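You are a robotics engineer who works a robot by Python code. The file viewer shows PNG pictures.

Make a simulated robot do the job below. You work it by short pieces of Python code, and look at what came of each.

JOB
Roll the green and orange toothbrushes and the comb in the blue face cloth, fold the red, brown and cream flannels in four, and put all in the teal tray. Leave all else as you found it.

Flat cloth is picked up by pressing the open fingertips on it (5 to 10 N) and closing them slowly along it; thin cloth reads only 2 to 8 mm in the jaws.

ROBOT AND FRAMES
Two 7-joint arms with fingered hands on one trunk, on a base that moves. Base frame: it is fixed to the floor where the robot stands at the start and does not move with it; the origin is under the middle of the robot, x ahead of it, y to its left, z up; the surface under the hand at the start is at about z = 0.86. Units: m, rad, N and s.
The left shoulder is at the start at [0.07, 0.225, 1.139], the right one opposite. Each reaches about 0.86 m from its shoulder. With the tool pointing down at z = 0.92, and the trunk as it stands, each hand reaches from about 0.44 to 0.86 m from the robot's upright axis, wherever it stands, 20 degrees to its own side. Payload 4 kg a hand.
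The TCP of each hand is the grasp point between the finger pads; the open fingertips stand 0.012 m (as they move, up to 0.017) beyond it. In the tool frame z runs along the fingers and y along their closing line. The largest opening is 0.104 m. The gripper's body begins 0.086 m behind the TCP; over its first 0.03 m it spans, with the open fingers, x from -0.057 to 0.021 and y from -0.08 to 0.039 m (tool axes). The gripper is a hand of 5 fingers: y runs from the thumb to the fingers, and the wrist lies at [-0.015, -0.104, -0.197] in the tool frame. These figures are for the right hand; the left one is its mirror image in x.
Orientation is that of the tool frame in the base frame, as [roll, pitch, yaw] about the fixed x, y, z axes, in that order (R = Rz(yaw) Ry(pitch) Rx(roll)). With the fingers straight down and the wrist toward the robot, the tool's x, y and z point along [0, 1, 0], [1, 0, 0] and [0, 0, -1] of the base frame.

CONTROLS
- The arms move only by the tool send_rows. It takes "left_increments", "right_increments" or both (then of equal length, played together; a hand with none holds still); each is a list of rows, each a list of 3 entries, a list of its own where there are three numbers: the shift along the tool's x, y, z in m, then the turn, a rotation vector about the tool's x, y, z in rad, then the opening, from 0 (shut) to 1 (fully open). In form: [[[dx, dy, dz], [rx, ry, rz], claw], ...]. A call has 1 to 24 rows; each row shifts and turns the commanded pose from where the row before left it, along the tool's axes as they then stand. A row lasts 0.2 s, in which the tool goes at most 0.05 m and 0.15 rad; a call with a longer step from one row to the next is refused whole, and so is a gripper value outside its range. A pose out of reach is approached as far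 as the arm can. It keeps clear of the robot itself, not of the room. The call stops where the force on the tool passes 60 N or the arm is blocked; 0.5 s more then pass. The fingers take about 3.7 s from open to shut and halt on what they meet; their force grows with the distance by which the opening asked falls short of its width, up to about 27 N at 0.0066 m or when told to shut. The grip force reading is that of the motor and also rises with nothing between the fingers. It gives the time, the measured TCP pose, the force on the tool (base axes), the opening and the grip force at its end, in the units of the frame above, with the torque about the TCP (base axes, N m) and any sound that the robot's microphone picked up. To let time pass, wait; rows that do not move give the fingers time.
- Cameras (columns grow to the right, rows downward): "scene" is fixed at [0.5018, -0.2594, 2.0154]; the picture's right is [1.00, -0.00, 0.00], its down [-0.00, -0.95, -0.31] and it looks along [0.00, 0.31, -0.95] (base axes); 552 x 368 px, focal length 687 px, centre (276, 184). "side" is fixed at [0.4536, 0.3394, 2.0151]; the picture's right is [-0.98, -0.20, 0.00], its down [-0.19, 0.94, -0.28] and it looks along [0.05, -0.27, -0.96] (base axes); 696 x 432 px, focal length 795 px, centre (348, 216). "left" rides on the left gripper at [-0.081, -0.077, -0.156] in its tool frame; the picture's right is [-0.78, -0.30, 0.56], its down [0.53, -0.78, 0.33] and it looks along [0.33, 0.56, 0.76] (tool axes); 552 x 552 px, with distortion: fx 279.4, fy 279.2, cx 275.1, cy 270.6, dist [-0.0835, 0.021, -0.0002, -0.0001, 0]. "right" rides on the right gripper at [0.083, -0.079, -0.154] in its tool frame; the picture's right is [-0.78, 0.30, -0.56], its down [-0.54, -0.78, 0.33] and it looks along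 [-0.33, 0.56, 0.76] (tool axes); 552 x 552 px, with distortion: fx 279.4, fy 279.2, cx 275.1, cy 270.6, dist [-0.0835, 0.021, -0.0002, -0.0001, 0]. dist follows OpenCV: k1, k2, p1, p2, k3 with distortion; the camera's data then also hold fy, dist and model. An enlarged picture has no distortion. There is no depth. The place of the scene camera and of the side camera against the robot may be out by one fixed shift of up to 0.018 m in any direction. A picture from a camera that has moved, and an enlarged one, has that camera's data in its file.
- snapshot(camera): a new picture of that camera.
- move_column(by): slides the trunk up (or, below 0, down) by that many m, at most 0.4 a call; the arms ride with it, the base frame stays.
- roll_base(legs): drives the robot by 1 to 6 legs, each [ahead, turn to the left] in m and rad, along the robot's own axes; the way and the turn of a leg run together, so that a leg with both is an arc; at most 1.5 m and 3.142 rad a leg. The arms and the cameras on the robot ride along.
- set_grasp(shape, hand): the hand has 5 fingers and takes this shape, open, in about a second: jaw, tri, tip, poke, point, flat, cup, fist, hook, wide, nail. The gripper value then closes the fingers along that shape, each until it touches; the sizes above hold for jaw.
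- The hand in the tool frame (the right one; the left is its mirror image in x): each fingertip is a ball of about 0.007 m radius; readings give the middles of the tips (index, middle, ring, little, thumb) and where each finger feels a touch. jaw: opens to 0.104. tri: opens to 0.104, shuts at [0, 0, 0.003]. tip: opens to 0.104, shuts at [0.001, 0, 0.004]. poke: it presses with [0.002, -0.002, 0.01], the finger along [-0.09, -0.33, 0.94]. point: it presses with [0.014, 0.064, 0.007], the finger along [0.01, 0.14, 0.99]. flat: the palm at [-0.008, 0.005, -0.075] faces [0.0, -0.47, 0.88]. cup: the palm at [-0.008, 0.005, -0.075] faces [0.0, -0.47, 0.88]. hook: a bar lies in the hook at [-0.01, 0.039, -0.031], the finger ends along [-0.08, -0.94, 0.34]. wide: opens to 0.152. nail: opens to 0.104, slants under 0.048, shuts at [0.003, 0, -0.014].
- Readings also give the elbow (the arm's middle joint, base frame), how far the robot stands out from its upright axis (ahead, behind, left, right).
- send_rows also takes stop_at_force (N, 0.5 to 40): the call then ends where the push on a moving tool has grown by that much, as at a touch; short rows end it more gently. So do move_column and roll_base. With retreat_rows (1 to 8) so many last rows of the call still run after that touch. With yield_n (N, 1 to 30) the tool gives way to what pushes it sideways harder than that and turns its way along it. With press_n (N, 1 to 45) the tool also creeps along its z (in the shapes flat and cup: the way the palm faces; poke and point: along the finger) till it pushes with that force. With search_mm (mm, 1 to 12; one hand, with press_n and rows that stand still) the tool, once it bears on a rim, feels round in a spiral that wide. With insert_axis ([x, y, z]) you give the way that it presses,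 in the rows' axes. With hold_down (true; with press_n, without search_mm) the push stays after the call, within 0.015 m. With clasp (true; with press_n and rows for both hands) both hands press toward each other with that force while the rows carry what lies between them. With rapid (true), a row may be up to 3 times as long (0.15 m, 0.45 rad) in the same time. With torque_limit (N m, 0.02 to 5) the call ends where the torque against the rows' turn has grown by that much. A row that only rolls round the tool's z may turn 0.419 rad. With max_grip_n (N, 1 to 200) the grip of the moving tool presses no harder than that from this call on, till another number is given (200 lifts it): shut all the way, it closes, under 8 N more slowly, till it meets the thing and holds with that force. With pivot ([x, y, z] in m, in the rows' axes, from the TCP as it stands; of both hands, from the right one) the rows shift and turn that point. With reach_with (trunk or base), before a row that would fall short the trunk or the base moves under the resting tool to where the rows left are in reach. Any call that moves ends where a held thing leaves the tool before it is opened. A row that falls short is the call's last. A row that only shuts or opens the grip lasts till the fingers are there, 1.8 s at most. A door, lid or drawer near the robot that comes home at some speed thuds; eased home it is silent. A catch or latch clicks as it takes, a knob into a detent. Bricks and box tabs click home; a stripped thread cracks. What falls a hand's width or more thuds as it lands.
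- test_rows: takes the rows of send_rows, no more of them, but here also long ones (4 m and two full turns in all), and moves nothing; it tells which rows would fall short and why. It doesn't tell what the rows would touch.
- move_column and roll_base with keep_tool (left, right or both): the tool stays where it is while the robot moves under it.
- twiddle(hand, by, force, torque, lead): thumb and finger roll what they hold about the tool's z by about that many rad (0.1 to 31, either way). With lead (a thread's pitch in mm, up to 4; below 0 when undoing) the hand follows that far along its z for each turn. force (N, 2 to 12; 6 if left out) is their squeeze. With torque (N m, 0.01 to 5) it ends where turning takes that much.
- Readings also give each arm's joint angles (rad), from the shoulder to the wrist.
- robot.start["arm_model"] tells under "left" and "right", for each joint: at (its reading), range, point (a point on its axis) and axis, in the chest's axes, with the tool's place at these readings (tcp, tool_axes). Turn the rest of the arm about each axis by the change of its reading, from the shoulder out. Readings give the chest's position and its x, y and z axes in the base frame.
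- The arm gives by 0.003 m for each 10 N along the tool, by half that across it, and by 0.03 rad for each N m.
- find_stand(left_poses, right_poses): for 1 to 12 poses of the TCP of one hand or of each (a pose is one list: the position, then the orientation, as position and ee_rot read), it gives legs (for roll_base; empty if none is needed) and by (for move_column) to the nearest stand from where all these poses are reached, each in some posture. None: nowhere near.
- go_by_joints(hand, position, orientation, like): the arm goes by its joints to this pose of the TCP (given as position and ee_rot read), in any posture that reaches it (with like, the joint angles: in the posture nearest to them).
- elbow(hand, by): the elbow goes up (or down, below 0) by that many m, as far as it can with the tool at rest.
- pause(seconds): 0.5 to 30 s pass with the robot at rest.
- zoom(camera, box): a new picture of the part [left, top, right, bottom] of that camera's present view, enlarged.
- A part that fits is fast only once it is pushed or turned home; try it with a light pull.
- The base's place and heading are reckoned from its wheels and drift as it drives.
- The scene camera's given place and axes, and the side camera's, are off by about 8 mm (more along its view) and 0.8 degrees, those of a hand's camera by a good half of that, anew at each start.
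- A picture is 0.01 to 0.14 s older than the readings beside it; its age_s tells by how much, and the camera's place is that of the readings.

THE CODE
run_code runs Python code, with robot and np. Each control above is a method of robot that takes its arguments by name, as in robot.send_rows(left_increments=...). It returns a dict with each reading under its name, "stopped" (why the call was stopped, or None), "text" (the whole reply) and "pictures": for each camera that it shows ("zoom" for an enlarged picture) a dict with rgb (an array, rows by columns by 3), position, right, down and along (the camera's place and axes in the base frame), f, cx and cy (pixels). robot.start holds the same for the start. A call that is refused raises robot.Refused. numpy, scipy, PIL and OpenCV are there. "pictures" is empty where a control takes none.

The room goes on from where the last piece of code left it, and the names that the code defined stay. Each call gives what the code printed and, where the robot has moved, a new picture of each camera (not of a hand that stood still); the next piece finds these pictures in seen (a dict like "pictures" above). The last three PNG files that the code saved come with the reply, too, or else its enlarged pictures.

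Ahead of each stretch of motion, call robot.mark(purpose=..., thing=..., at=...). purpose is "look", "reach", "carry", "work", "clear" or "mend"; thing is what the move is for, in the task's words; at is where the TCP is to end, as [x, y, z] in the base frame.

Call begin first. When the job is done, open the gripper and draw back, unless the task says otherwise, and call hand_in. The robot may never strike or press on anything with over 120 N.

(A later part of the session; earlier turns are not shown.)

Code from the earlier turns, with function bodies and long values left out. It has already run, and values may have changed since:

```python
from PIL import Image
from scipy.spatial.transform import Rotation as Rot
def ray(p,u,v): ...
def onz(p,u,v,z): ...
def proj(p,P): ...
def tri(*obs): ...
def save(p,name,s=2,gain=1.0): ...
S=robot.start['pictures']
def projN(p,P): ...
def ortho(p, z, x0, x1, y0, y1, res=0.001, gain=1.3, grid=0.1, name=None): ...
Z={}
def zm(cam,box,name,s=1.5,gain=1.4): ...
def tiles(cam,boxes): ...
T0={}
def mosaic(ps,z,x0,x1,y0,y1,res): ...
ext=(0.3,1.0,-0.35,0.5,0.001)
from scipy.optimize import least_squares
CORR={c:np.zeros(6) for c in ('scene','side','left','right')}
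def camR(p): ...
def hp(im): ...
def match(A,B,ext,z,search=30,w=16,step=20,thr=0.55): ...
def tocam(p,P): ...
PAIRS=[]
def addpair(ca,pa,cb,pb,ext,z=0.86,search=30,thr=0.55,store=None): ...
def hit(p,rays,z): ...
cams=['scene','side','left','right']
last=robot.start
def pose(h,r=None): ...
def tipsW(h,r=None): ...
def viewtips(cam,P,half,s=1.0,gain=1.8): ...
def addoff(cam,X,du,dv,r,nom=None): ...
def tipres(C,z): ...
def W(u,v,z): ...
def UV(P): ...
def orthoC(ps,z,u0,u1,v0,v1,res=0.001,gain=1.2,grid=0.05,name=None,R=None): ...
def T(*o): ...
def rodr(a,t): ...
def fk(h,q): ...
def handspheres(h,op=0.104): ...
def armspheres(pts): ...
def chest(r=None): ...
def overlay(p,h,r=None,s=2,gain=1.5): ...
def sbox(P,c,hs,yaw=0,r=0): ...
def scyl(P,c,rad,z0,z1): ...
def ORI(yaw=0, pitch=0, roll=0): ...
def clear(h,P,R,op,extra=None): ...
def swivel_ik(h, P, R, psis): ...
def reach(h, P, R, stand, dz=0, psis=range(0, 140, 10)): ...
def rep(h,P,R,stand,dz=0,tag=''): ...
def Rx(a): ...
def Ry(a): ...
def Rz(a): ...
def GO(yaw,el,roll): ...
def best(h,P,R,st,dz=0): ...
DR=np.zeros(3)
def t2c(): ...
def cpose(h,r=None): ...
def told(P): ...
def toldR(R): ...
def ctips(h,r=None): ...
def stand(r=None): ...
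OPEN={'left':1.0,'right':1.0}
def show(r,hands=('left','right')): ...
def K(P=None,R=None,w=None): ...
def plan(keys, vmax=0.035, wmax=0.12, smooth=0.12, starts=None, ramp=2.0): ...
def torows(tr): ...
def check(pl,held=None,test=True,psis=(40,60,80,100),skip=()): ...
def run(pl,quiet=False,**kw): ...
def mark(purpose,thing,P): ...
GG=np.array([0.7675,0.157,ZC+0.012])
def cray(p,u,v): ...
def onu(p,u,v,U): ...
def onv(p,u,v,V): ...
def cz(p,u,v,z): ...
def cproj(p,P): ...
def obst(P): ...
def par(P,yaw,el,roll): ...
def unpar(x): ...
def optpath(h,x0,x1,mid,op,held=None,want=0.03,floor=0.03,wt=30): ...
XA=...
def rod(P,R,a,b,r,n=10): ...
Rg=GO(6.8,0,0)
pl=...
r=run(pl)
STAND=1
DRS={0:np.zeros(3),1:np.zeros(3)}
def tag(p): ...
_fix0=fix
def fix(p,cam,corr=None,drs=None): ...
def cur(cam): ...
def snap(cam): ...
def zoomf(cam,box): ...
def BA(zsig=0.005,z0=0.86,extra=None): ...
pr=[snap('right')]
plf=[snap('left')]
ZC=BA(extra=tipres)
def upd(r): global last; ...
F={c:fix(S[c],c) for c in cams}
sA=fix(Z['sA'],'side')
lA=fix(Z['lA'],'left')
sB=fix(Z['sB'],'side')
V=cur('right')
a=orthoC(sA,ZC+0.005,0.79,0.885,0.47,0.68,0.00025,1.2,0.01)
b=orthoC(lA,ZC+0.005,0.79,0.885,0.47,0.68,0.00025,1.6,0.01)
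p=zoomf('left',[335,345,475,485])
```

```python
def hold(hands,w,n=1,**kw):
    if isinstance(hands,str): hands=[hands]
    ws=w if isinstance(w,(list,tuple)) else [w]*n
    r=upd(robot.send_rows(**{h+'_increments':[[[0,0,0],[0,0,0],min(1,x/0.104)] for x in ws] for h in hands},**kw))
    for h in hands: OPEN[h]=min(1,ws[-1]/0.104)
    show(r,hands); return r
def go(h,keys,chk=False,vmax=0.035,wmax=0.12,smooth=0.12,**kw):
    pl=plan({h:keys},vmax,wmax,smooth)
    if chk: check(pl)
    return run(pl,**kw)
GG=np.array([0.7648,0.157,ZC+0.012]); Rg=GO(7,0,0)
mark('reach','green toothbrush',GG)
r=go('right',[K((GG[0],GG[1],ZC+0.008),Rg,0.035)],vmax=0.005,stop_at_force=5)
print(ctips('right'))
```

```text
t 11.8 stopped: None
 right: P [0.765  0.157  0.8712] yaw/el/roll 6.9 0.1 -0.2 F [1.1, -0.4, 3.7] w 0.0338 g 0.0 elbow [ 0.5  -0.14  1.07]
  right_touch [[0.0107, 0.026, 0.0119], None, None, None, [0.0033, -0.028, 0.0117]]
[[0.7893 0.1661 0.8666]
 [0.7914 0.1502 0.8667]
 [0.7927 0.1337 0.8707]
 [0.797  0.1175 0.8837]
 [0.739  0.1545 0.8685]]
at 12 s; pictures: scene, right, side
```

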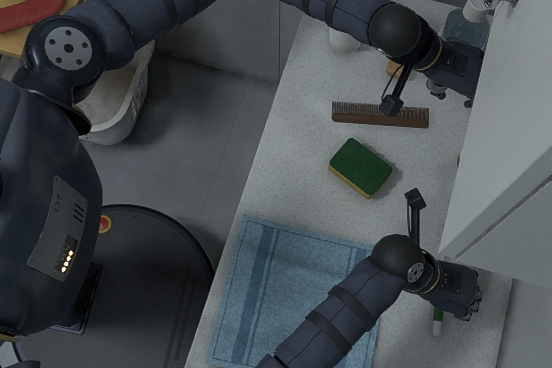

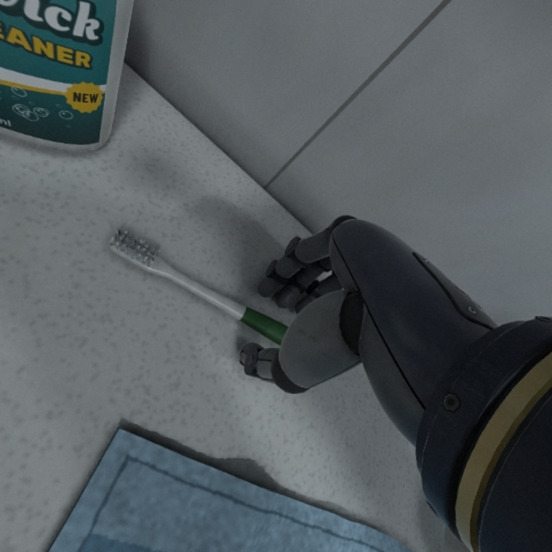

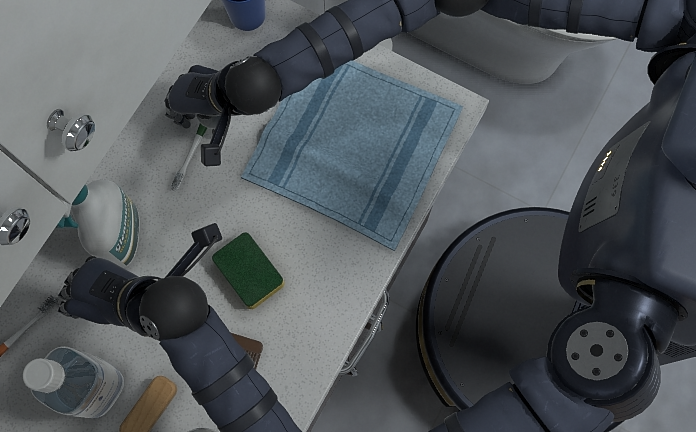

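```python
ZT=0.8595
r=hold('right',0,1,max_grip_n=10); print(ctips('right'))
p=zoomf('right',[170,230,350,410]); save(p,'r1.png',1.3,1.8)
```

```text
t 13.8 stopped: None
 right: P [0.7646 0.1575 0.872 ] yaw/el/roll 7.0 0.1 -0.3 F [0.0, -1.0, 5.6] w 0.0034 g 5.0 elbow [ 0.5  -0.14  1.07]
  right_touch [[0.0061, 0.0009, 0.0049], [-0.0112, 0.0029, 0.005], [-0.028, 0.0018, 0.0044], None, [0.0005, -0.0109, 0.008]]
[[0.7717 0.1649 0.8681]
 [0.7737 0.1471 0.8683]
 [0.7741 0.1306 0.8711]
 [0.7737 0.1165 0.8841]
 [0.7498 0.1561 0.8677]]
at 14 s; pictures: scene, right, side, r1.png
```

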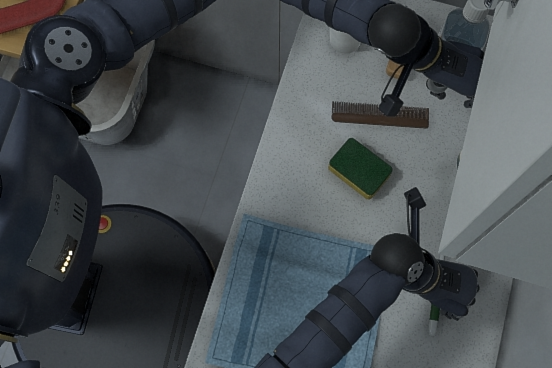

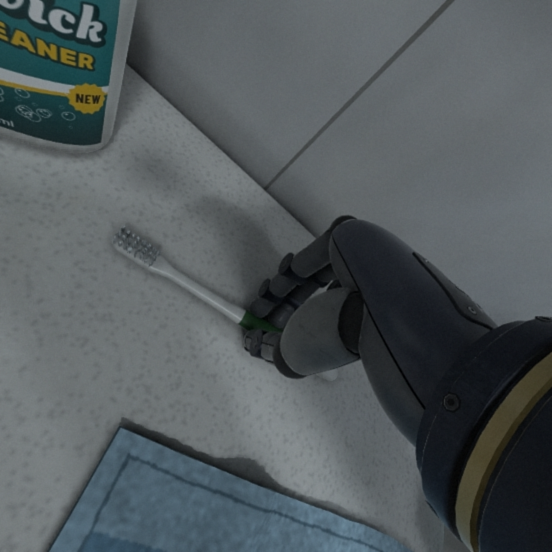

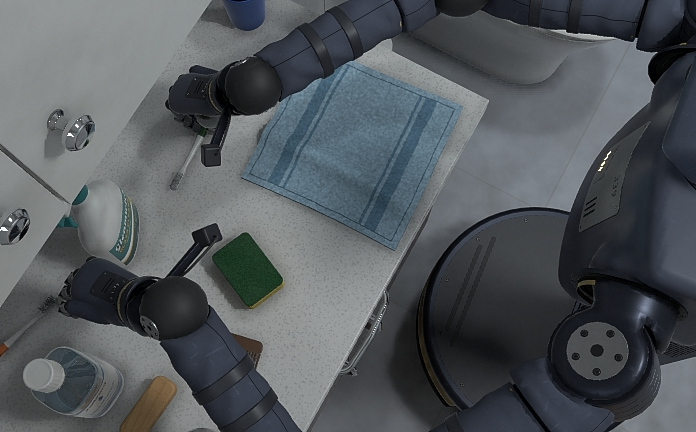

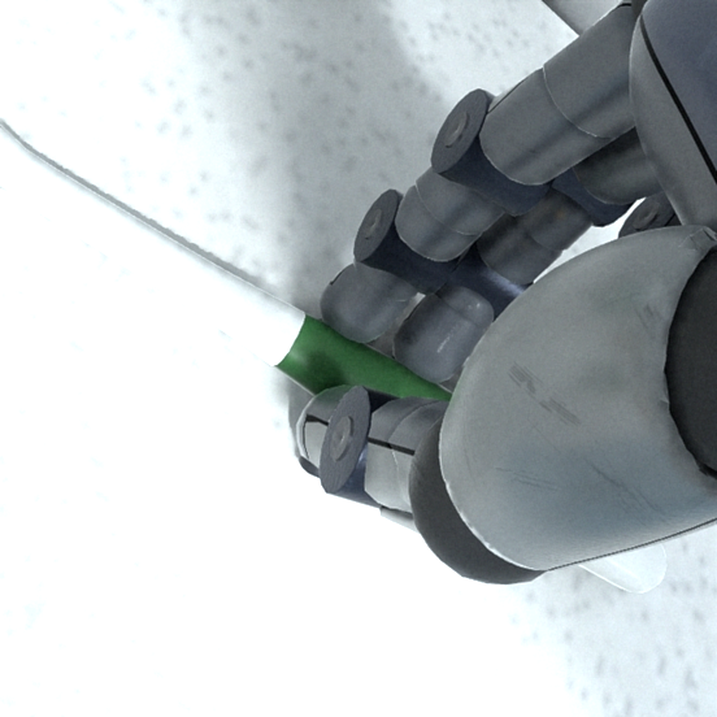

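```python
CC=np.array([0.5506,0.0648,0]); CY=3.6
def CL(a,b,z): return CC+Rz(CY)@np.array([a,b,0])+[0,0,z]
V=cur('right'); P,R=cpose('right')
h1=cz(V,241.5,319,ZT+0.008); h2=cz(V,157,268,ZT+0.004); d=h2-h1
dy=np.degrees(np.arctan2(-d[0],d[1]))-7; print(R.T@(h1-P),R.T@(h2-P),dy)
offy=(R.T@(h1-P))[1]-np.tan(np.radians(-dy))*(R.T@(h1-P))[0]; print(offy)
Rp=GO(90+CY-dy,0,0); GP=CL(0.016,0.0255-offy,ZT+0.003+0.0125)
pl=plan({'right':[K((0.762,0.157,0.905),Rg),K((0.69,0.13,0.925),GO(45,0,0)),K(GP+[0.01,0,0.04],GO(88,0,0)),K(GP+[0,0,0.012],Rp)]})
check(pl)
mark('carry','green toothbrush',GP)
r=run(pl)
```

```text
[ 0.0144 -0.0053  0.0044] [ 0.078  -0.0031  0.0081] -1.9674270868358539
-0.005816000196334171
right 16 rows; hand {} low -0.0001 arm {} joint margin 0.37
  test: every row is in reach
right fingertips at the last pose, as now bent (base frame): [[0.565, -0.069, 0.88], [0.582, -0.073, 0.88], [0.598, -0.078, 0.883], [0.611, -0.083, 0.896], [0.566, -0.093, 0.88]]
t 14.9 stopped: stopped in row 4 (right hand): the held thing left the tool; the commanded pose is now the measured one
 right: P [0.7446 0.1498 0.9067] yaw/el/roll 15.8 0.2 0.0 F [0.6, -0.3, -0.4] w 0.0 g 3.9 elbow [ 0.51 -0.17  1.09]
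at 15 s; pictures: scene, right, side
```

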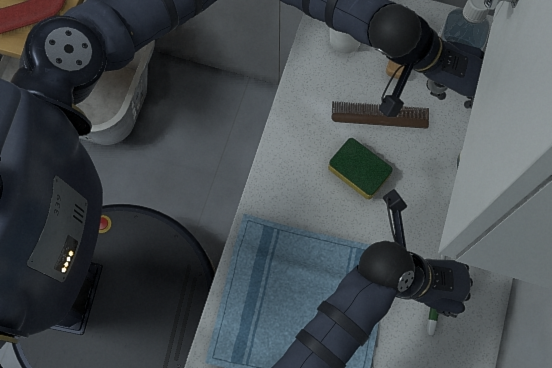

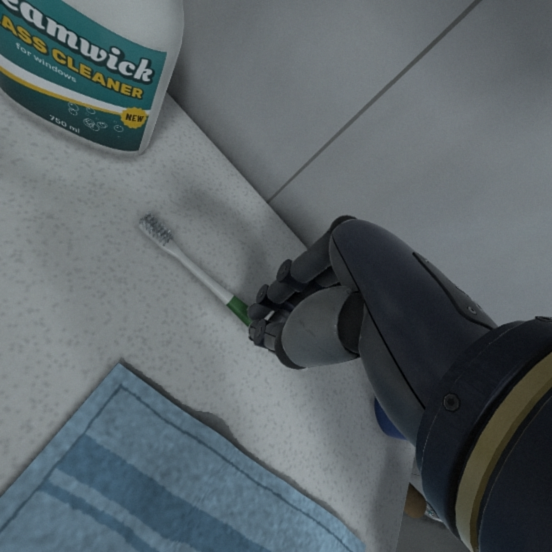

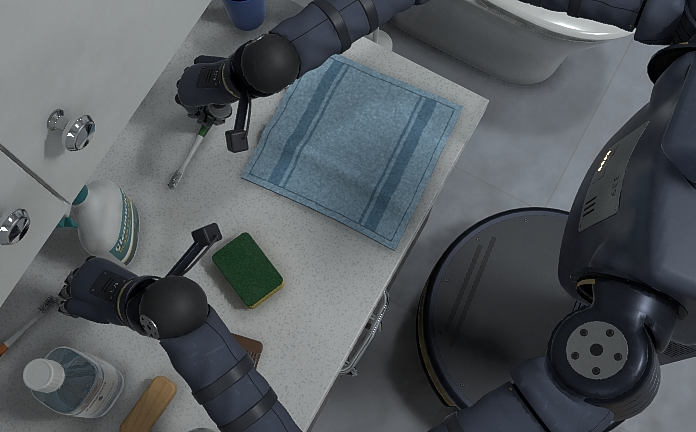

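```python
V=cur('right'); Vs=cur('side')
a=orthoC(V,ZT+0.005,0.72,0.82,0.06,0.29,0.00025,1.6,0.01)
b=orthoC([zoomf('side',[150,90,260,200])],ZT+0.005,0.72,0.82,0.06,0.29,0.00025,1.2,0.01)
c=orthoC([zoomf('scene',[400,260,480,350])],ZT+0.005,0.72,0.82,0.06,0.29,0.00025,1.2,0.01)
Image.fromarray(np.vstack([a,b,c])).save('m1.png')
mark('mend','green toothbrush',(0.762,0.16,ZT+0.012))
r=upd(robot.set_grasp(shape='nail',hand='right')); OPEN['right']=1.0; show(r,['right']); print(r['right_fingertips'])
```

```text
t 15.8 stopped: None
 right: P [0.7449 0.15   0.9065] yaw/el/roll 15.6 0.1 0.1 F [0.3, -0.1, 0.2] w 0.0916 g 0.0 elbow [ 0.51 -0.17  1.09]
[[0.002, 0.0549, 0.0038], [-0.0092, -0.0057, -0.046], [-0.0247, -0.0088, -0.0522], [-0.0348, -0.0093, -0.0585], [0.001, -0.0562, 0.0029]]
at 16 s; pictures: scene, right, side, m1.png
```

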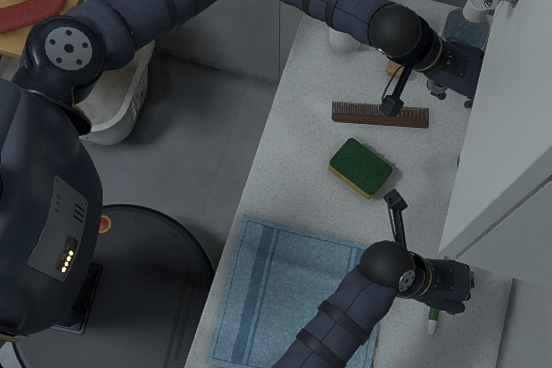

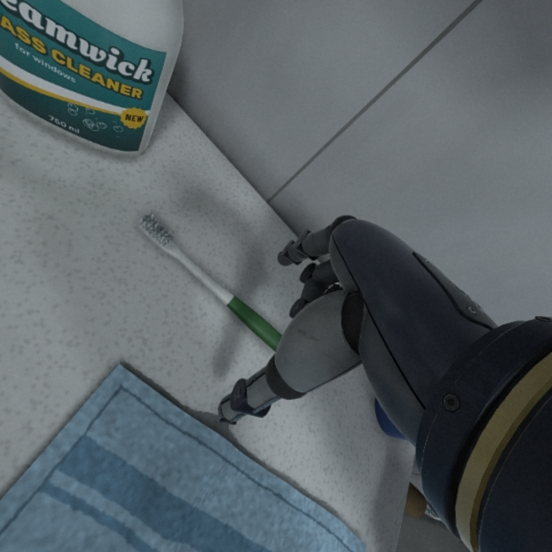

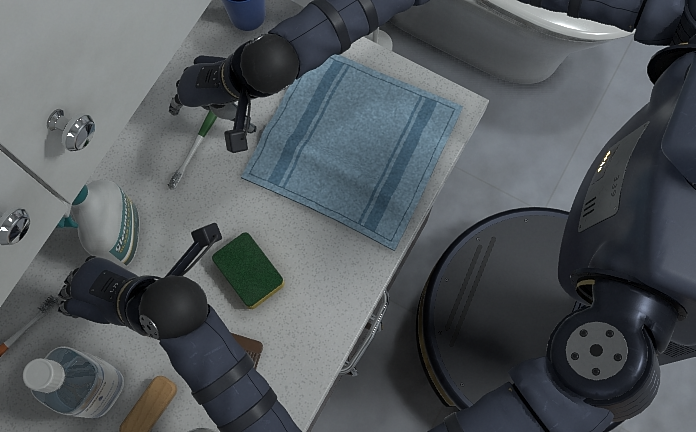

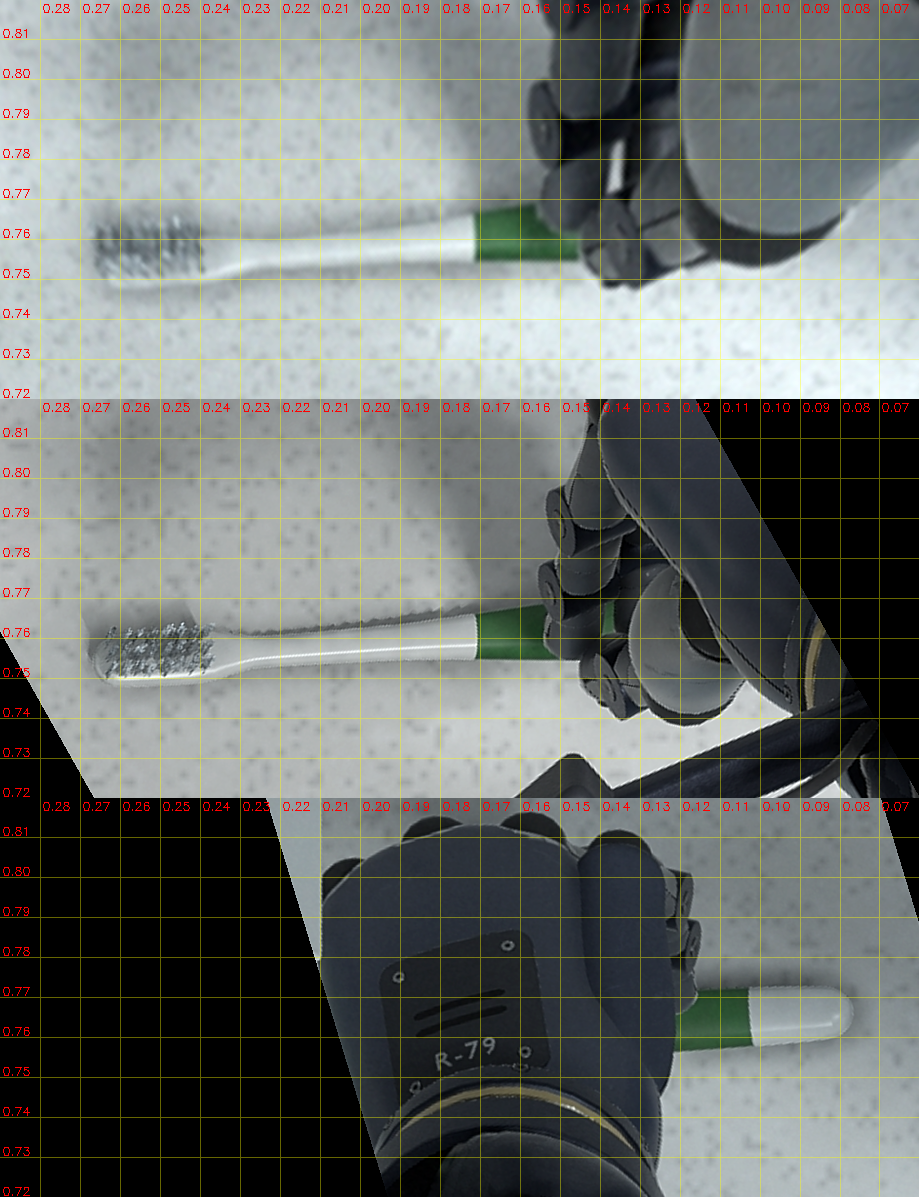

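```python
GG=np.array([0.7616,0.150,ZT+0.018]); Rg=GO(3.2,0,0)
mark('reach','green toothbrush',GG-[0,0,0.014])
pl=plan({'right':[K(GG,Rg,0.028)]},vmax=0.005,wmax=0.04); pl['right'].append(pl['right'][-1])
r=run(pl); print(r['right_fingertips'])
p=zoomf('right',[190,230,350,390]); save(p,'r1.png',1.3,1.5)
p=zoomf('side',[170,95,240,150]); save(p,'r2.png',1.3,1.5)
```

```text
t 19.4 stopped: None
 right: P [0.7614 0.1505 0.878 ] yaw/el/roll 3.2 0.3 -0.2 F [0.3, 0.4, 0.9] w 0.0285 g 0.1 elbow [ 0.5  -0.14  1.07]
[[0.0032, 0.0209, -0.0139], [-0.0092, -0.0034, -0.0459], [-0.025, -0.0074, -0.0555], [-0.036, -0.0082, -0.0613], [0.0022, -0.0223, -0.0142]]
at 19 s; pictures: scene, right, side, r1.png, r2.png
```

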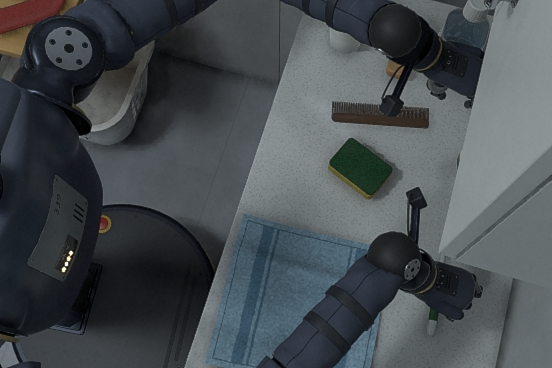

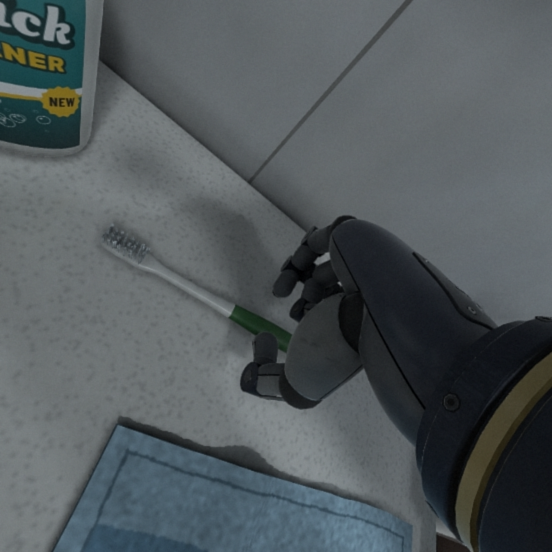

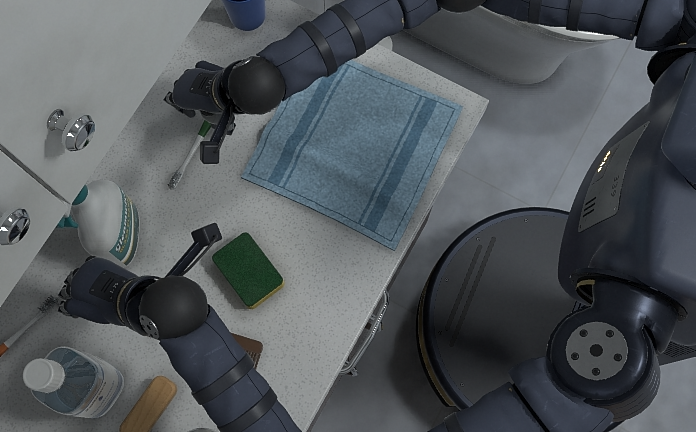

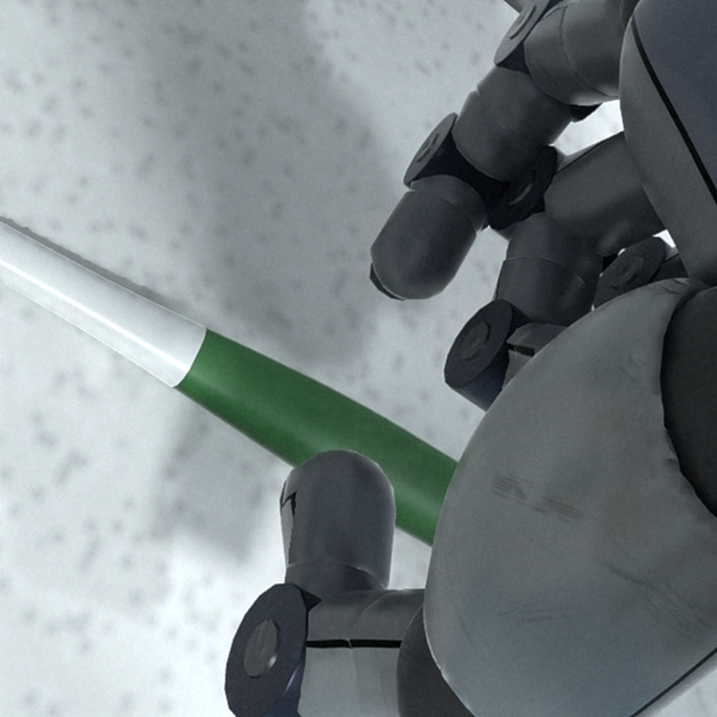

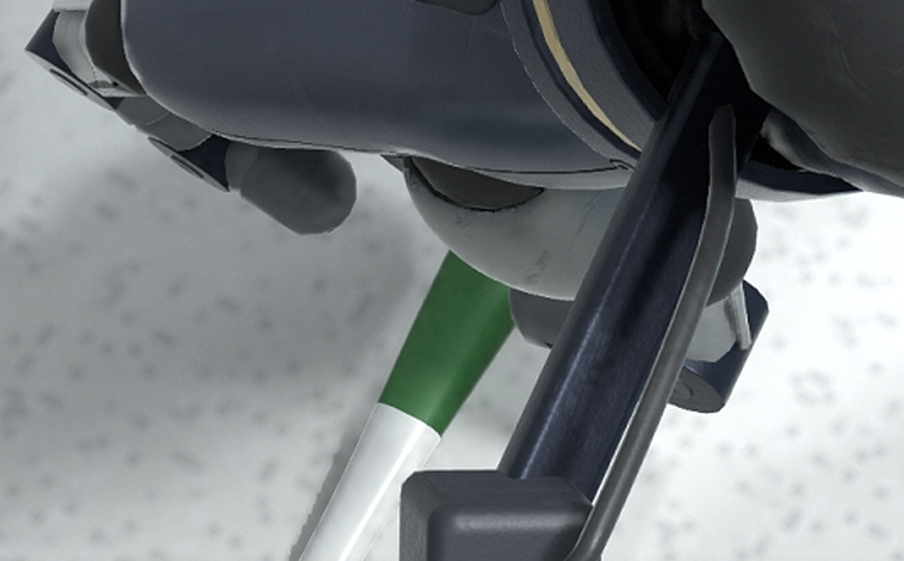

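```python
r=go('right',[K((0.7622,0.150,ZT-0.001),Rg)],vmax=0.006,stop_at_force=6)
r=hold('right',0.028,3,press_n=3); print(ctips('right')[[0,4]])
r=hold('right',0,3,press_n=3,max_grip_n=5); print(ctips('right')[[0,4]])
p=zoomf('right',[190,230,350,390]); save(p,'r1.png',1.3,1.5)
```

```text
t 21.0 stopped: None
 right: P [0.7627 0.1501 0.8584] yaw/el/roll 3.2 -0.3 0.1 F [-0.4, 1.1, 1.5] w 0.0285 g 0.1 elbow [ 0.5  -0.14  1.06]
t 21.8 stopped: None
 right: P [0.762  0.1502 0.8569] yaw/el/roll 3.2 -0.3 0.1 F [-0.5, 0.9, 0.9] w 0.0285 g 0.1 elbow [ 0.5  -0.14  1.06]
[[0.7828 0.1545 0.8707]
 [0.7397 0.1511 0.8712]]
t 24.4 stopped: None
 right: P [0.7624 0.15   0.8564] yaw/el/roll 3.2 -0.2 0.1 F [-0.1, 0.4, 3.3] w 0.0091 g 5.4 elbow [ 0.5  -0.14  1.06]
  right_touch [[0.0, 0.0055, -0.0087], None, None, None, [-0.0006, -0.008, -0.008]]
[[0.7735 0.1551 0.8705]
 [0.7486 0.1515 0.8716]]
at 24 s; pictures: scene, right, side, r1.png
```

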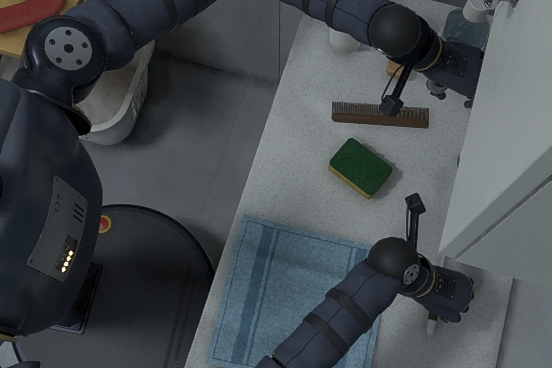

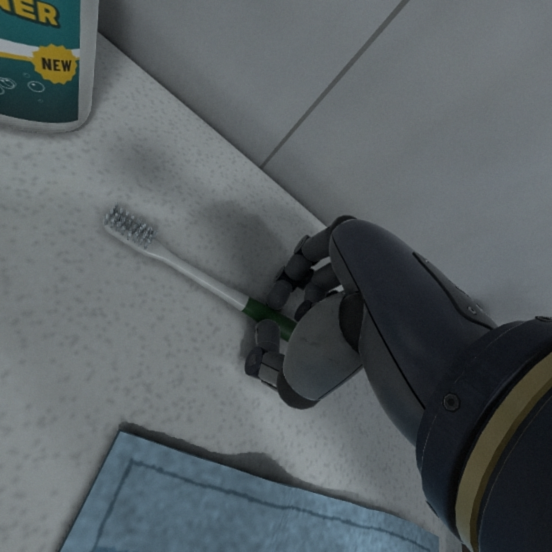

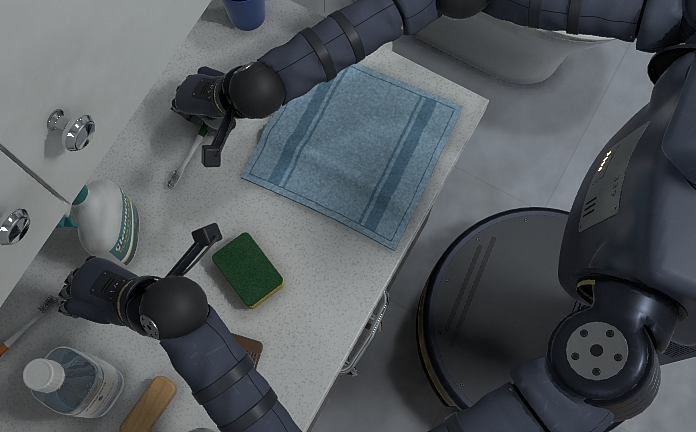

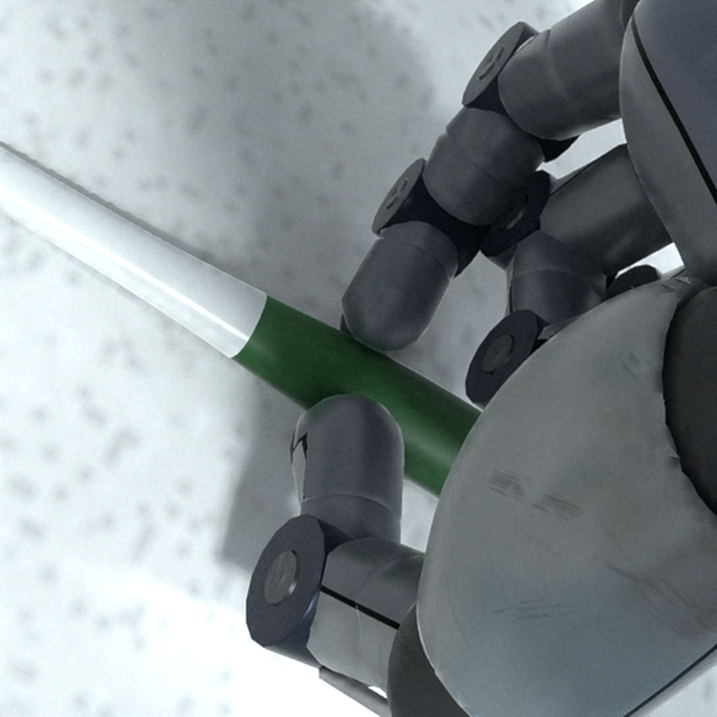

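```python
mark('carry','green toothbrush',CL(0.02,0.0255,ZT))
P,R=cpose('right')
r=go('right',[K(P+[0,0,0.028])],vmax=0.008); print(r['right_fingertips'])
p=zoomf('right',[190,230,350,390]); save(p,'r1.png',1.3,1.5)
```

```text
t 26.1 stopped: None
 right: P [0.7626 0.15   0.8829] yaw/el/roll 3.2 -0.3 0.1 F [1.1, -0.4, -0.4] w 0.0087 g 5.5 elbow [ 0.5  -0.14  1.08]
  right_touch [[-0.0006, 0.0058, -0.0081], None, None, None, [-0.0019, -0.0084, -0.0078]]
[[0.0035, 0.0116, -0.0125], [-0.0098, -0.0023, -0.0575], [-0.0245, -0.006, -0.0635], [-0.0356, -0.0063, -0.0688], [0.0027, -0.014, -0.0149]]
at 26 s; pictures: scene, right, side, r1.png
```

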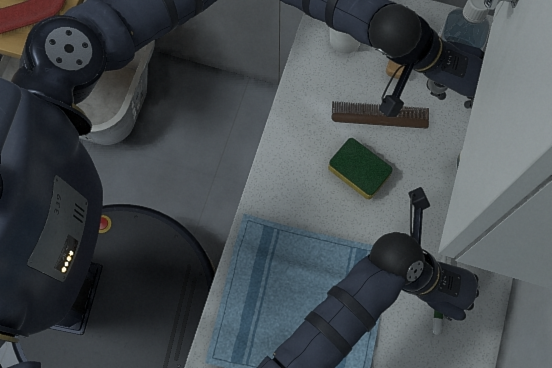

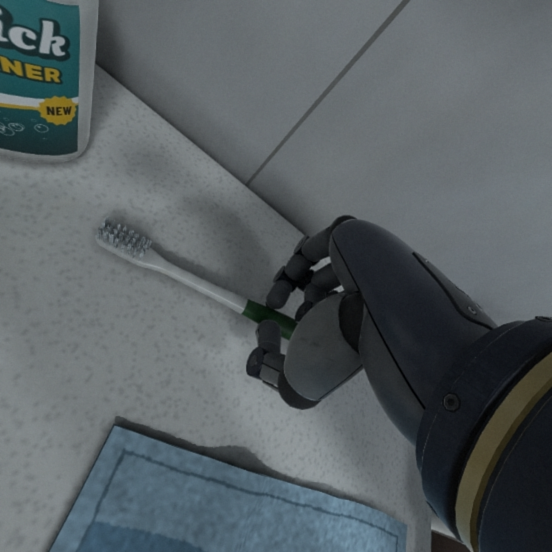

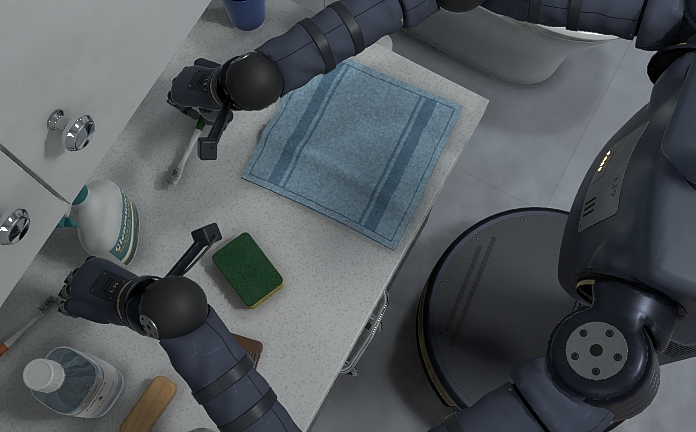

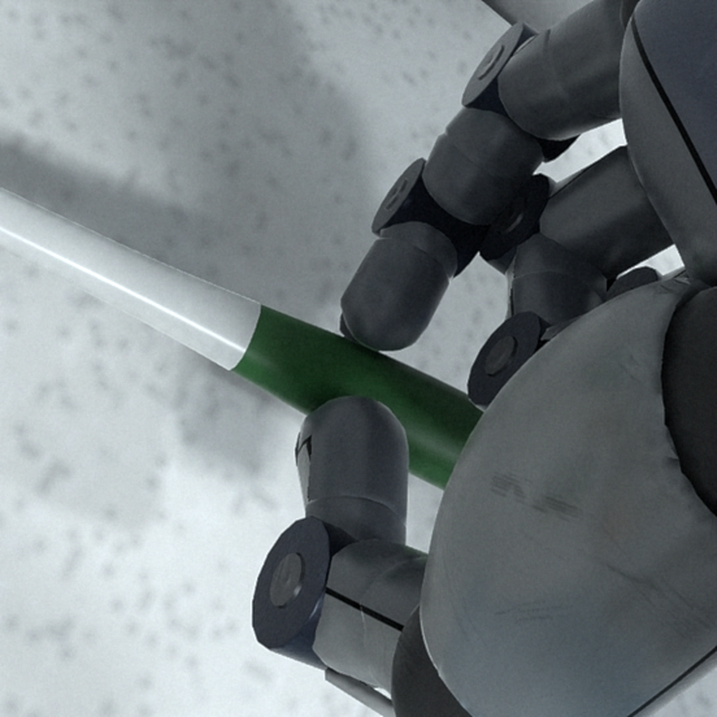

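```python
V=cur('right'); Vs=cur('side'); Vc=cur('scene'); P,R=cpose('right')
hd,e=T((V,126,236),(Vs,174,175)); print('head',hd,e,R.T@(hd-P))
tl=cz(Vc,438,334,P[2]+0.008); print('tail',tl,R.T@(tl-P))
a=R.T@(hd-P); b=R.T@(tl-P); dy=-np.degrees(np.arctan2(a[1]-b[1],a[0]-b[0])); offy=b[1]+(a[1]-b[1])*(0-b[0])/(a[0]-b[0]); print(dy,offy)
Rp=GO(90+CY-dy,0,0); GP=CL(-b[0]*-1+0.095,0.0255-offy,ZT+0.001); print(GP)
pl=plan({'right':[K((0.745,0.145,0.90),GO(10,0,0)),K((0.68,0.125,0.91),GO(45,0,0)),K(GP+[0.01,0,0.035],GO(82,0,0)),K(GP+[0,0,0.012],Rp)]},vmax=0.03,wmax=0.11)
check(pl)
r=run(pl)
```

```text
head [0.7511 0.2504 0.8953] [0.0005, 0.0005] [ 0.1009 -0.0059 -0.0121]
tail [0.7734 0.0789 0.8909] [-0.0716  0.0068 -0.0082]
4.195881936053609 0.0015137145935449157
[0.5724 0.0902 0.8605]
right 16 rows; hand {} low 0.0005 arm {} joint margin 0.39
  test: every row is in reach
right fingertips at the last pose, as now bent (base frame): [[0.573, -0.077, 0.886], [0.581, -0.094, 0.93], [0.595, -0.102, 0.937], [0.606, -0.105, 0.942], [0.567, -0.101, 0.888]]
t 29.6 stopped: None
 right: P [0.5724 0.0898 0.8722] yaw/el/roll 89.6 -0.1 -0.3 F [0.4, -0.6, -0.5] w 0.0084 g 5.8 elbow [ 0.48 -0.31  1.05]
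  right_touch [[-0.0017, 0.0046, -0.008], None, None, None, [-0.0016, -0.009, -0.0074]]
at 30 s; pictures: scene, right, side
```

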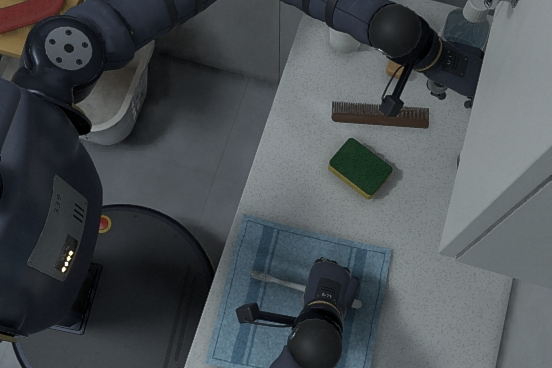

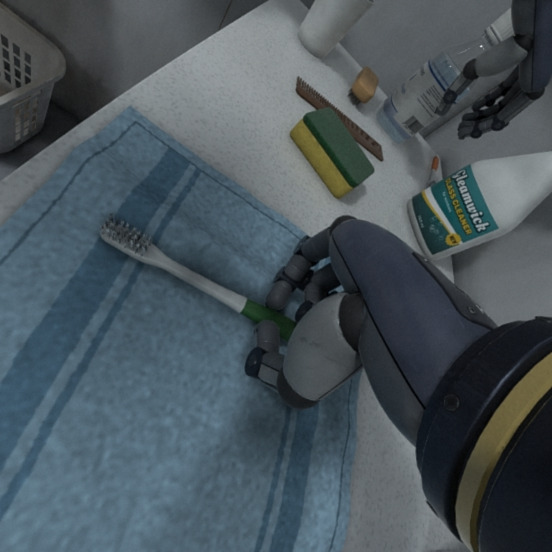

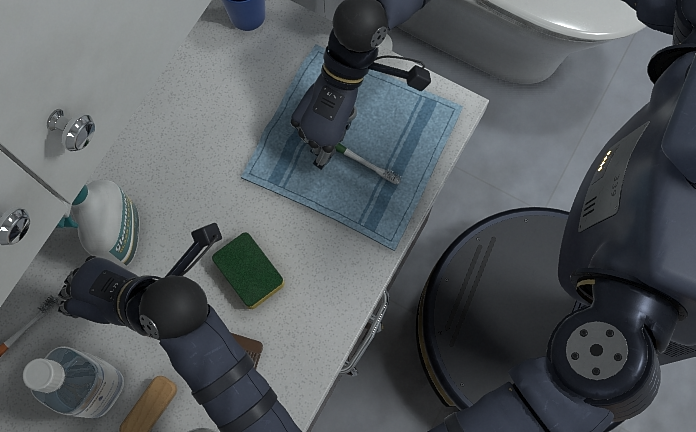

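```python
p=zoomf('side',[280,105,370,190]); save(p,'r2.png',1.5,1.5); ZN=p; rN=dict(last)
P,R=cpose('right')
r=go('right',[K((P[0],P[1],0.8615))],vmax=0.006)
mark('clear','green toothbrush',(0.50,-0.06,0.95))
r=hold('right',0.026,1)
pl=plan({'right':[K((P[0],P[1],0.90)),K((0.50,-0.06,0.95),GO(80,0,0))]}); check(pl,test=False); r=run(pl)
```

```text
t 30.7 stopped: None
 right: P [0.572  0.0896 0.8615] yaw/el/roll 89.5 -0.0 -0.2 F [0.2, -0.6, -0.5] w 0.0084 g 5.1 elbow [ 0.48 -0.31  1.04]
  right_touch [[0.0002, 0.0048, -0.0079], None, None, None, [-0.0008, -0.0095, -0.0066]]
t 31.8 stopped: None
 right: P [0.5719 0.0897 0.8616] yaw/el/roll 89.5 -0.0 -0.2 F [0.0, -0.3, -0.8] w 0.0258 g 0.0 elbow [ 0.48 -0.31  1.04]
right 9 rows; hand {} low -0.0105 arm {} joint margin 0.27
t 34.0 stopped: None
 right: P [ 0.5007 -0.0606  0.9498] yaw/el/roll 80.3 0.1 0.0 F [1.4, -0.3, -0.8] w 0.0258 g 0.0 elbow [ 0.39 -0.45  1.09]
at 34 s; pictures: scene, right, side, r2.png
```

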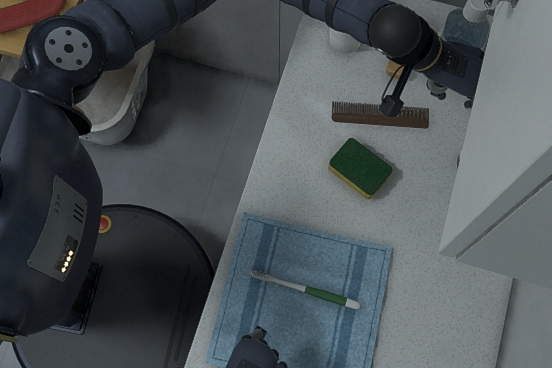

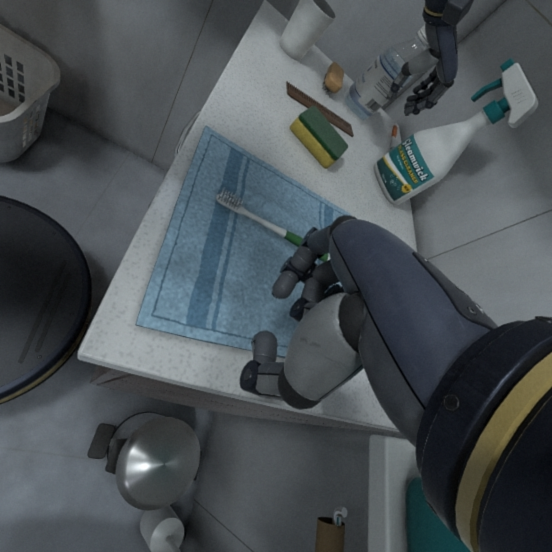

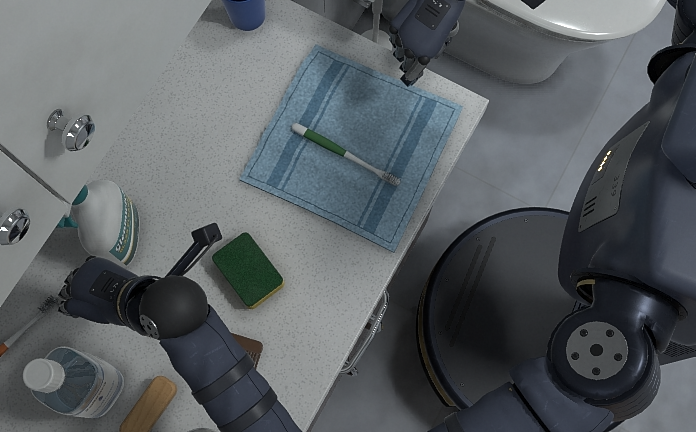

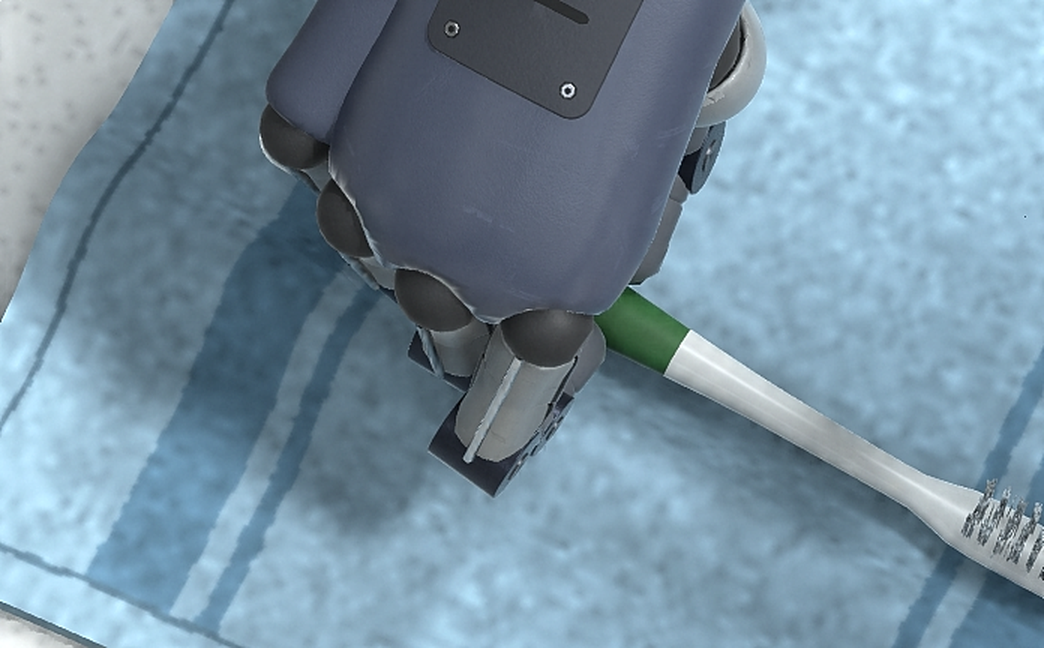

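```python
n1=zoomf('side',[370,10,470,95]); save(n1,'r1.png',1.5,1.5)
n2=zoomf('right',[220,210,360,420]); save(n2,'r2.png',1.5,1.6)
p=zoomf('right',[290,480,380,552]); save(p,'r3.png',1,1.6)
```

```text
at 34 s; pictures: r1.png, r2.png, r3.png
```

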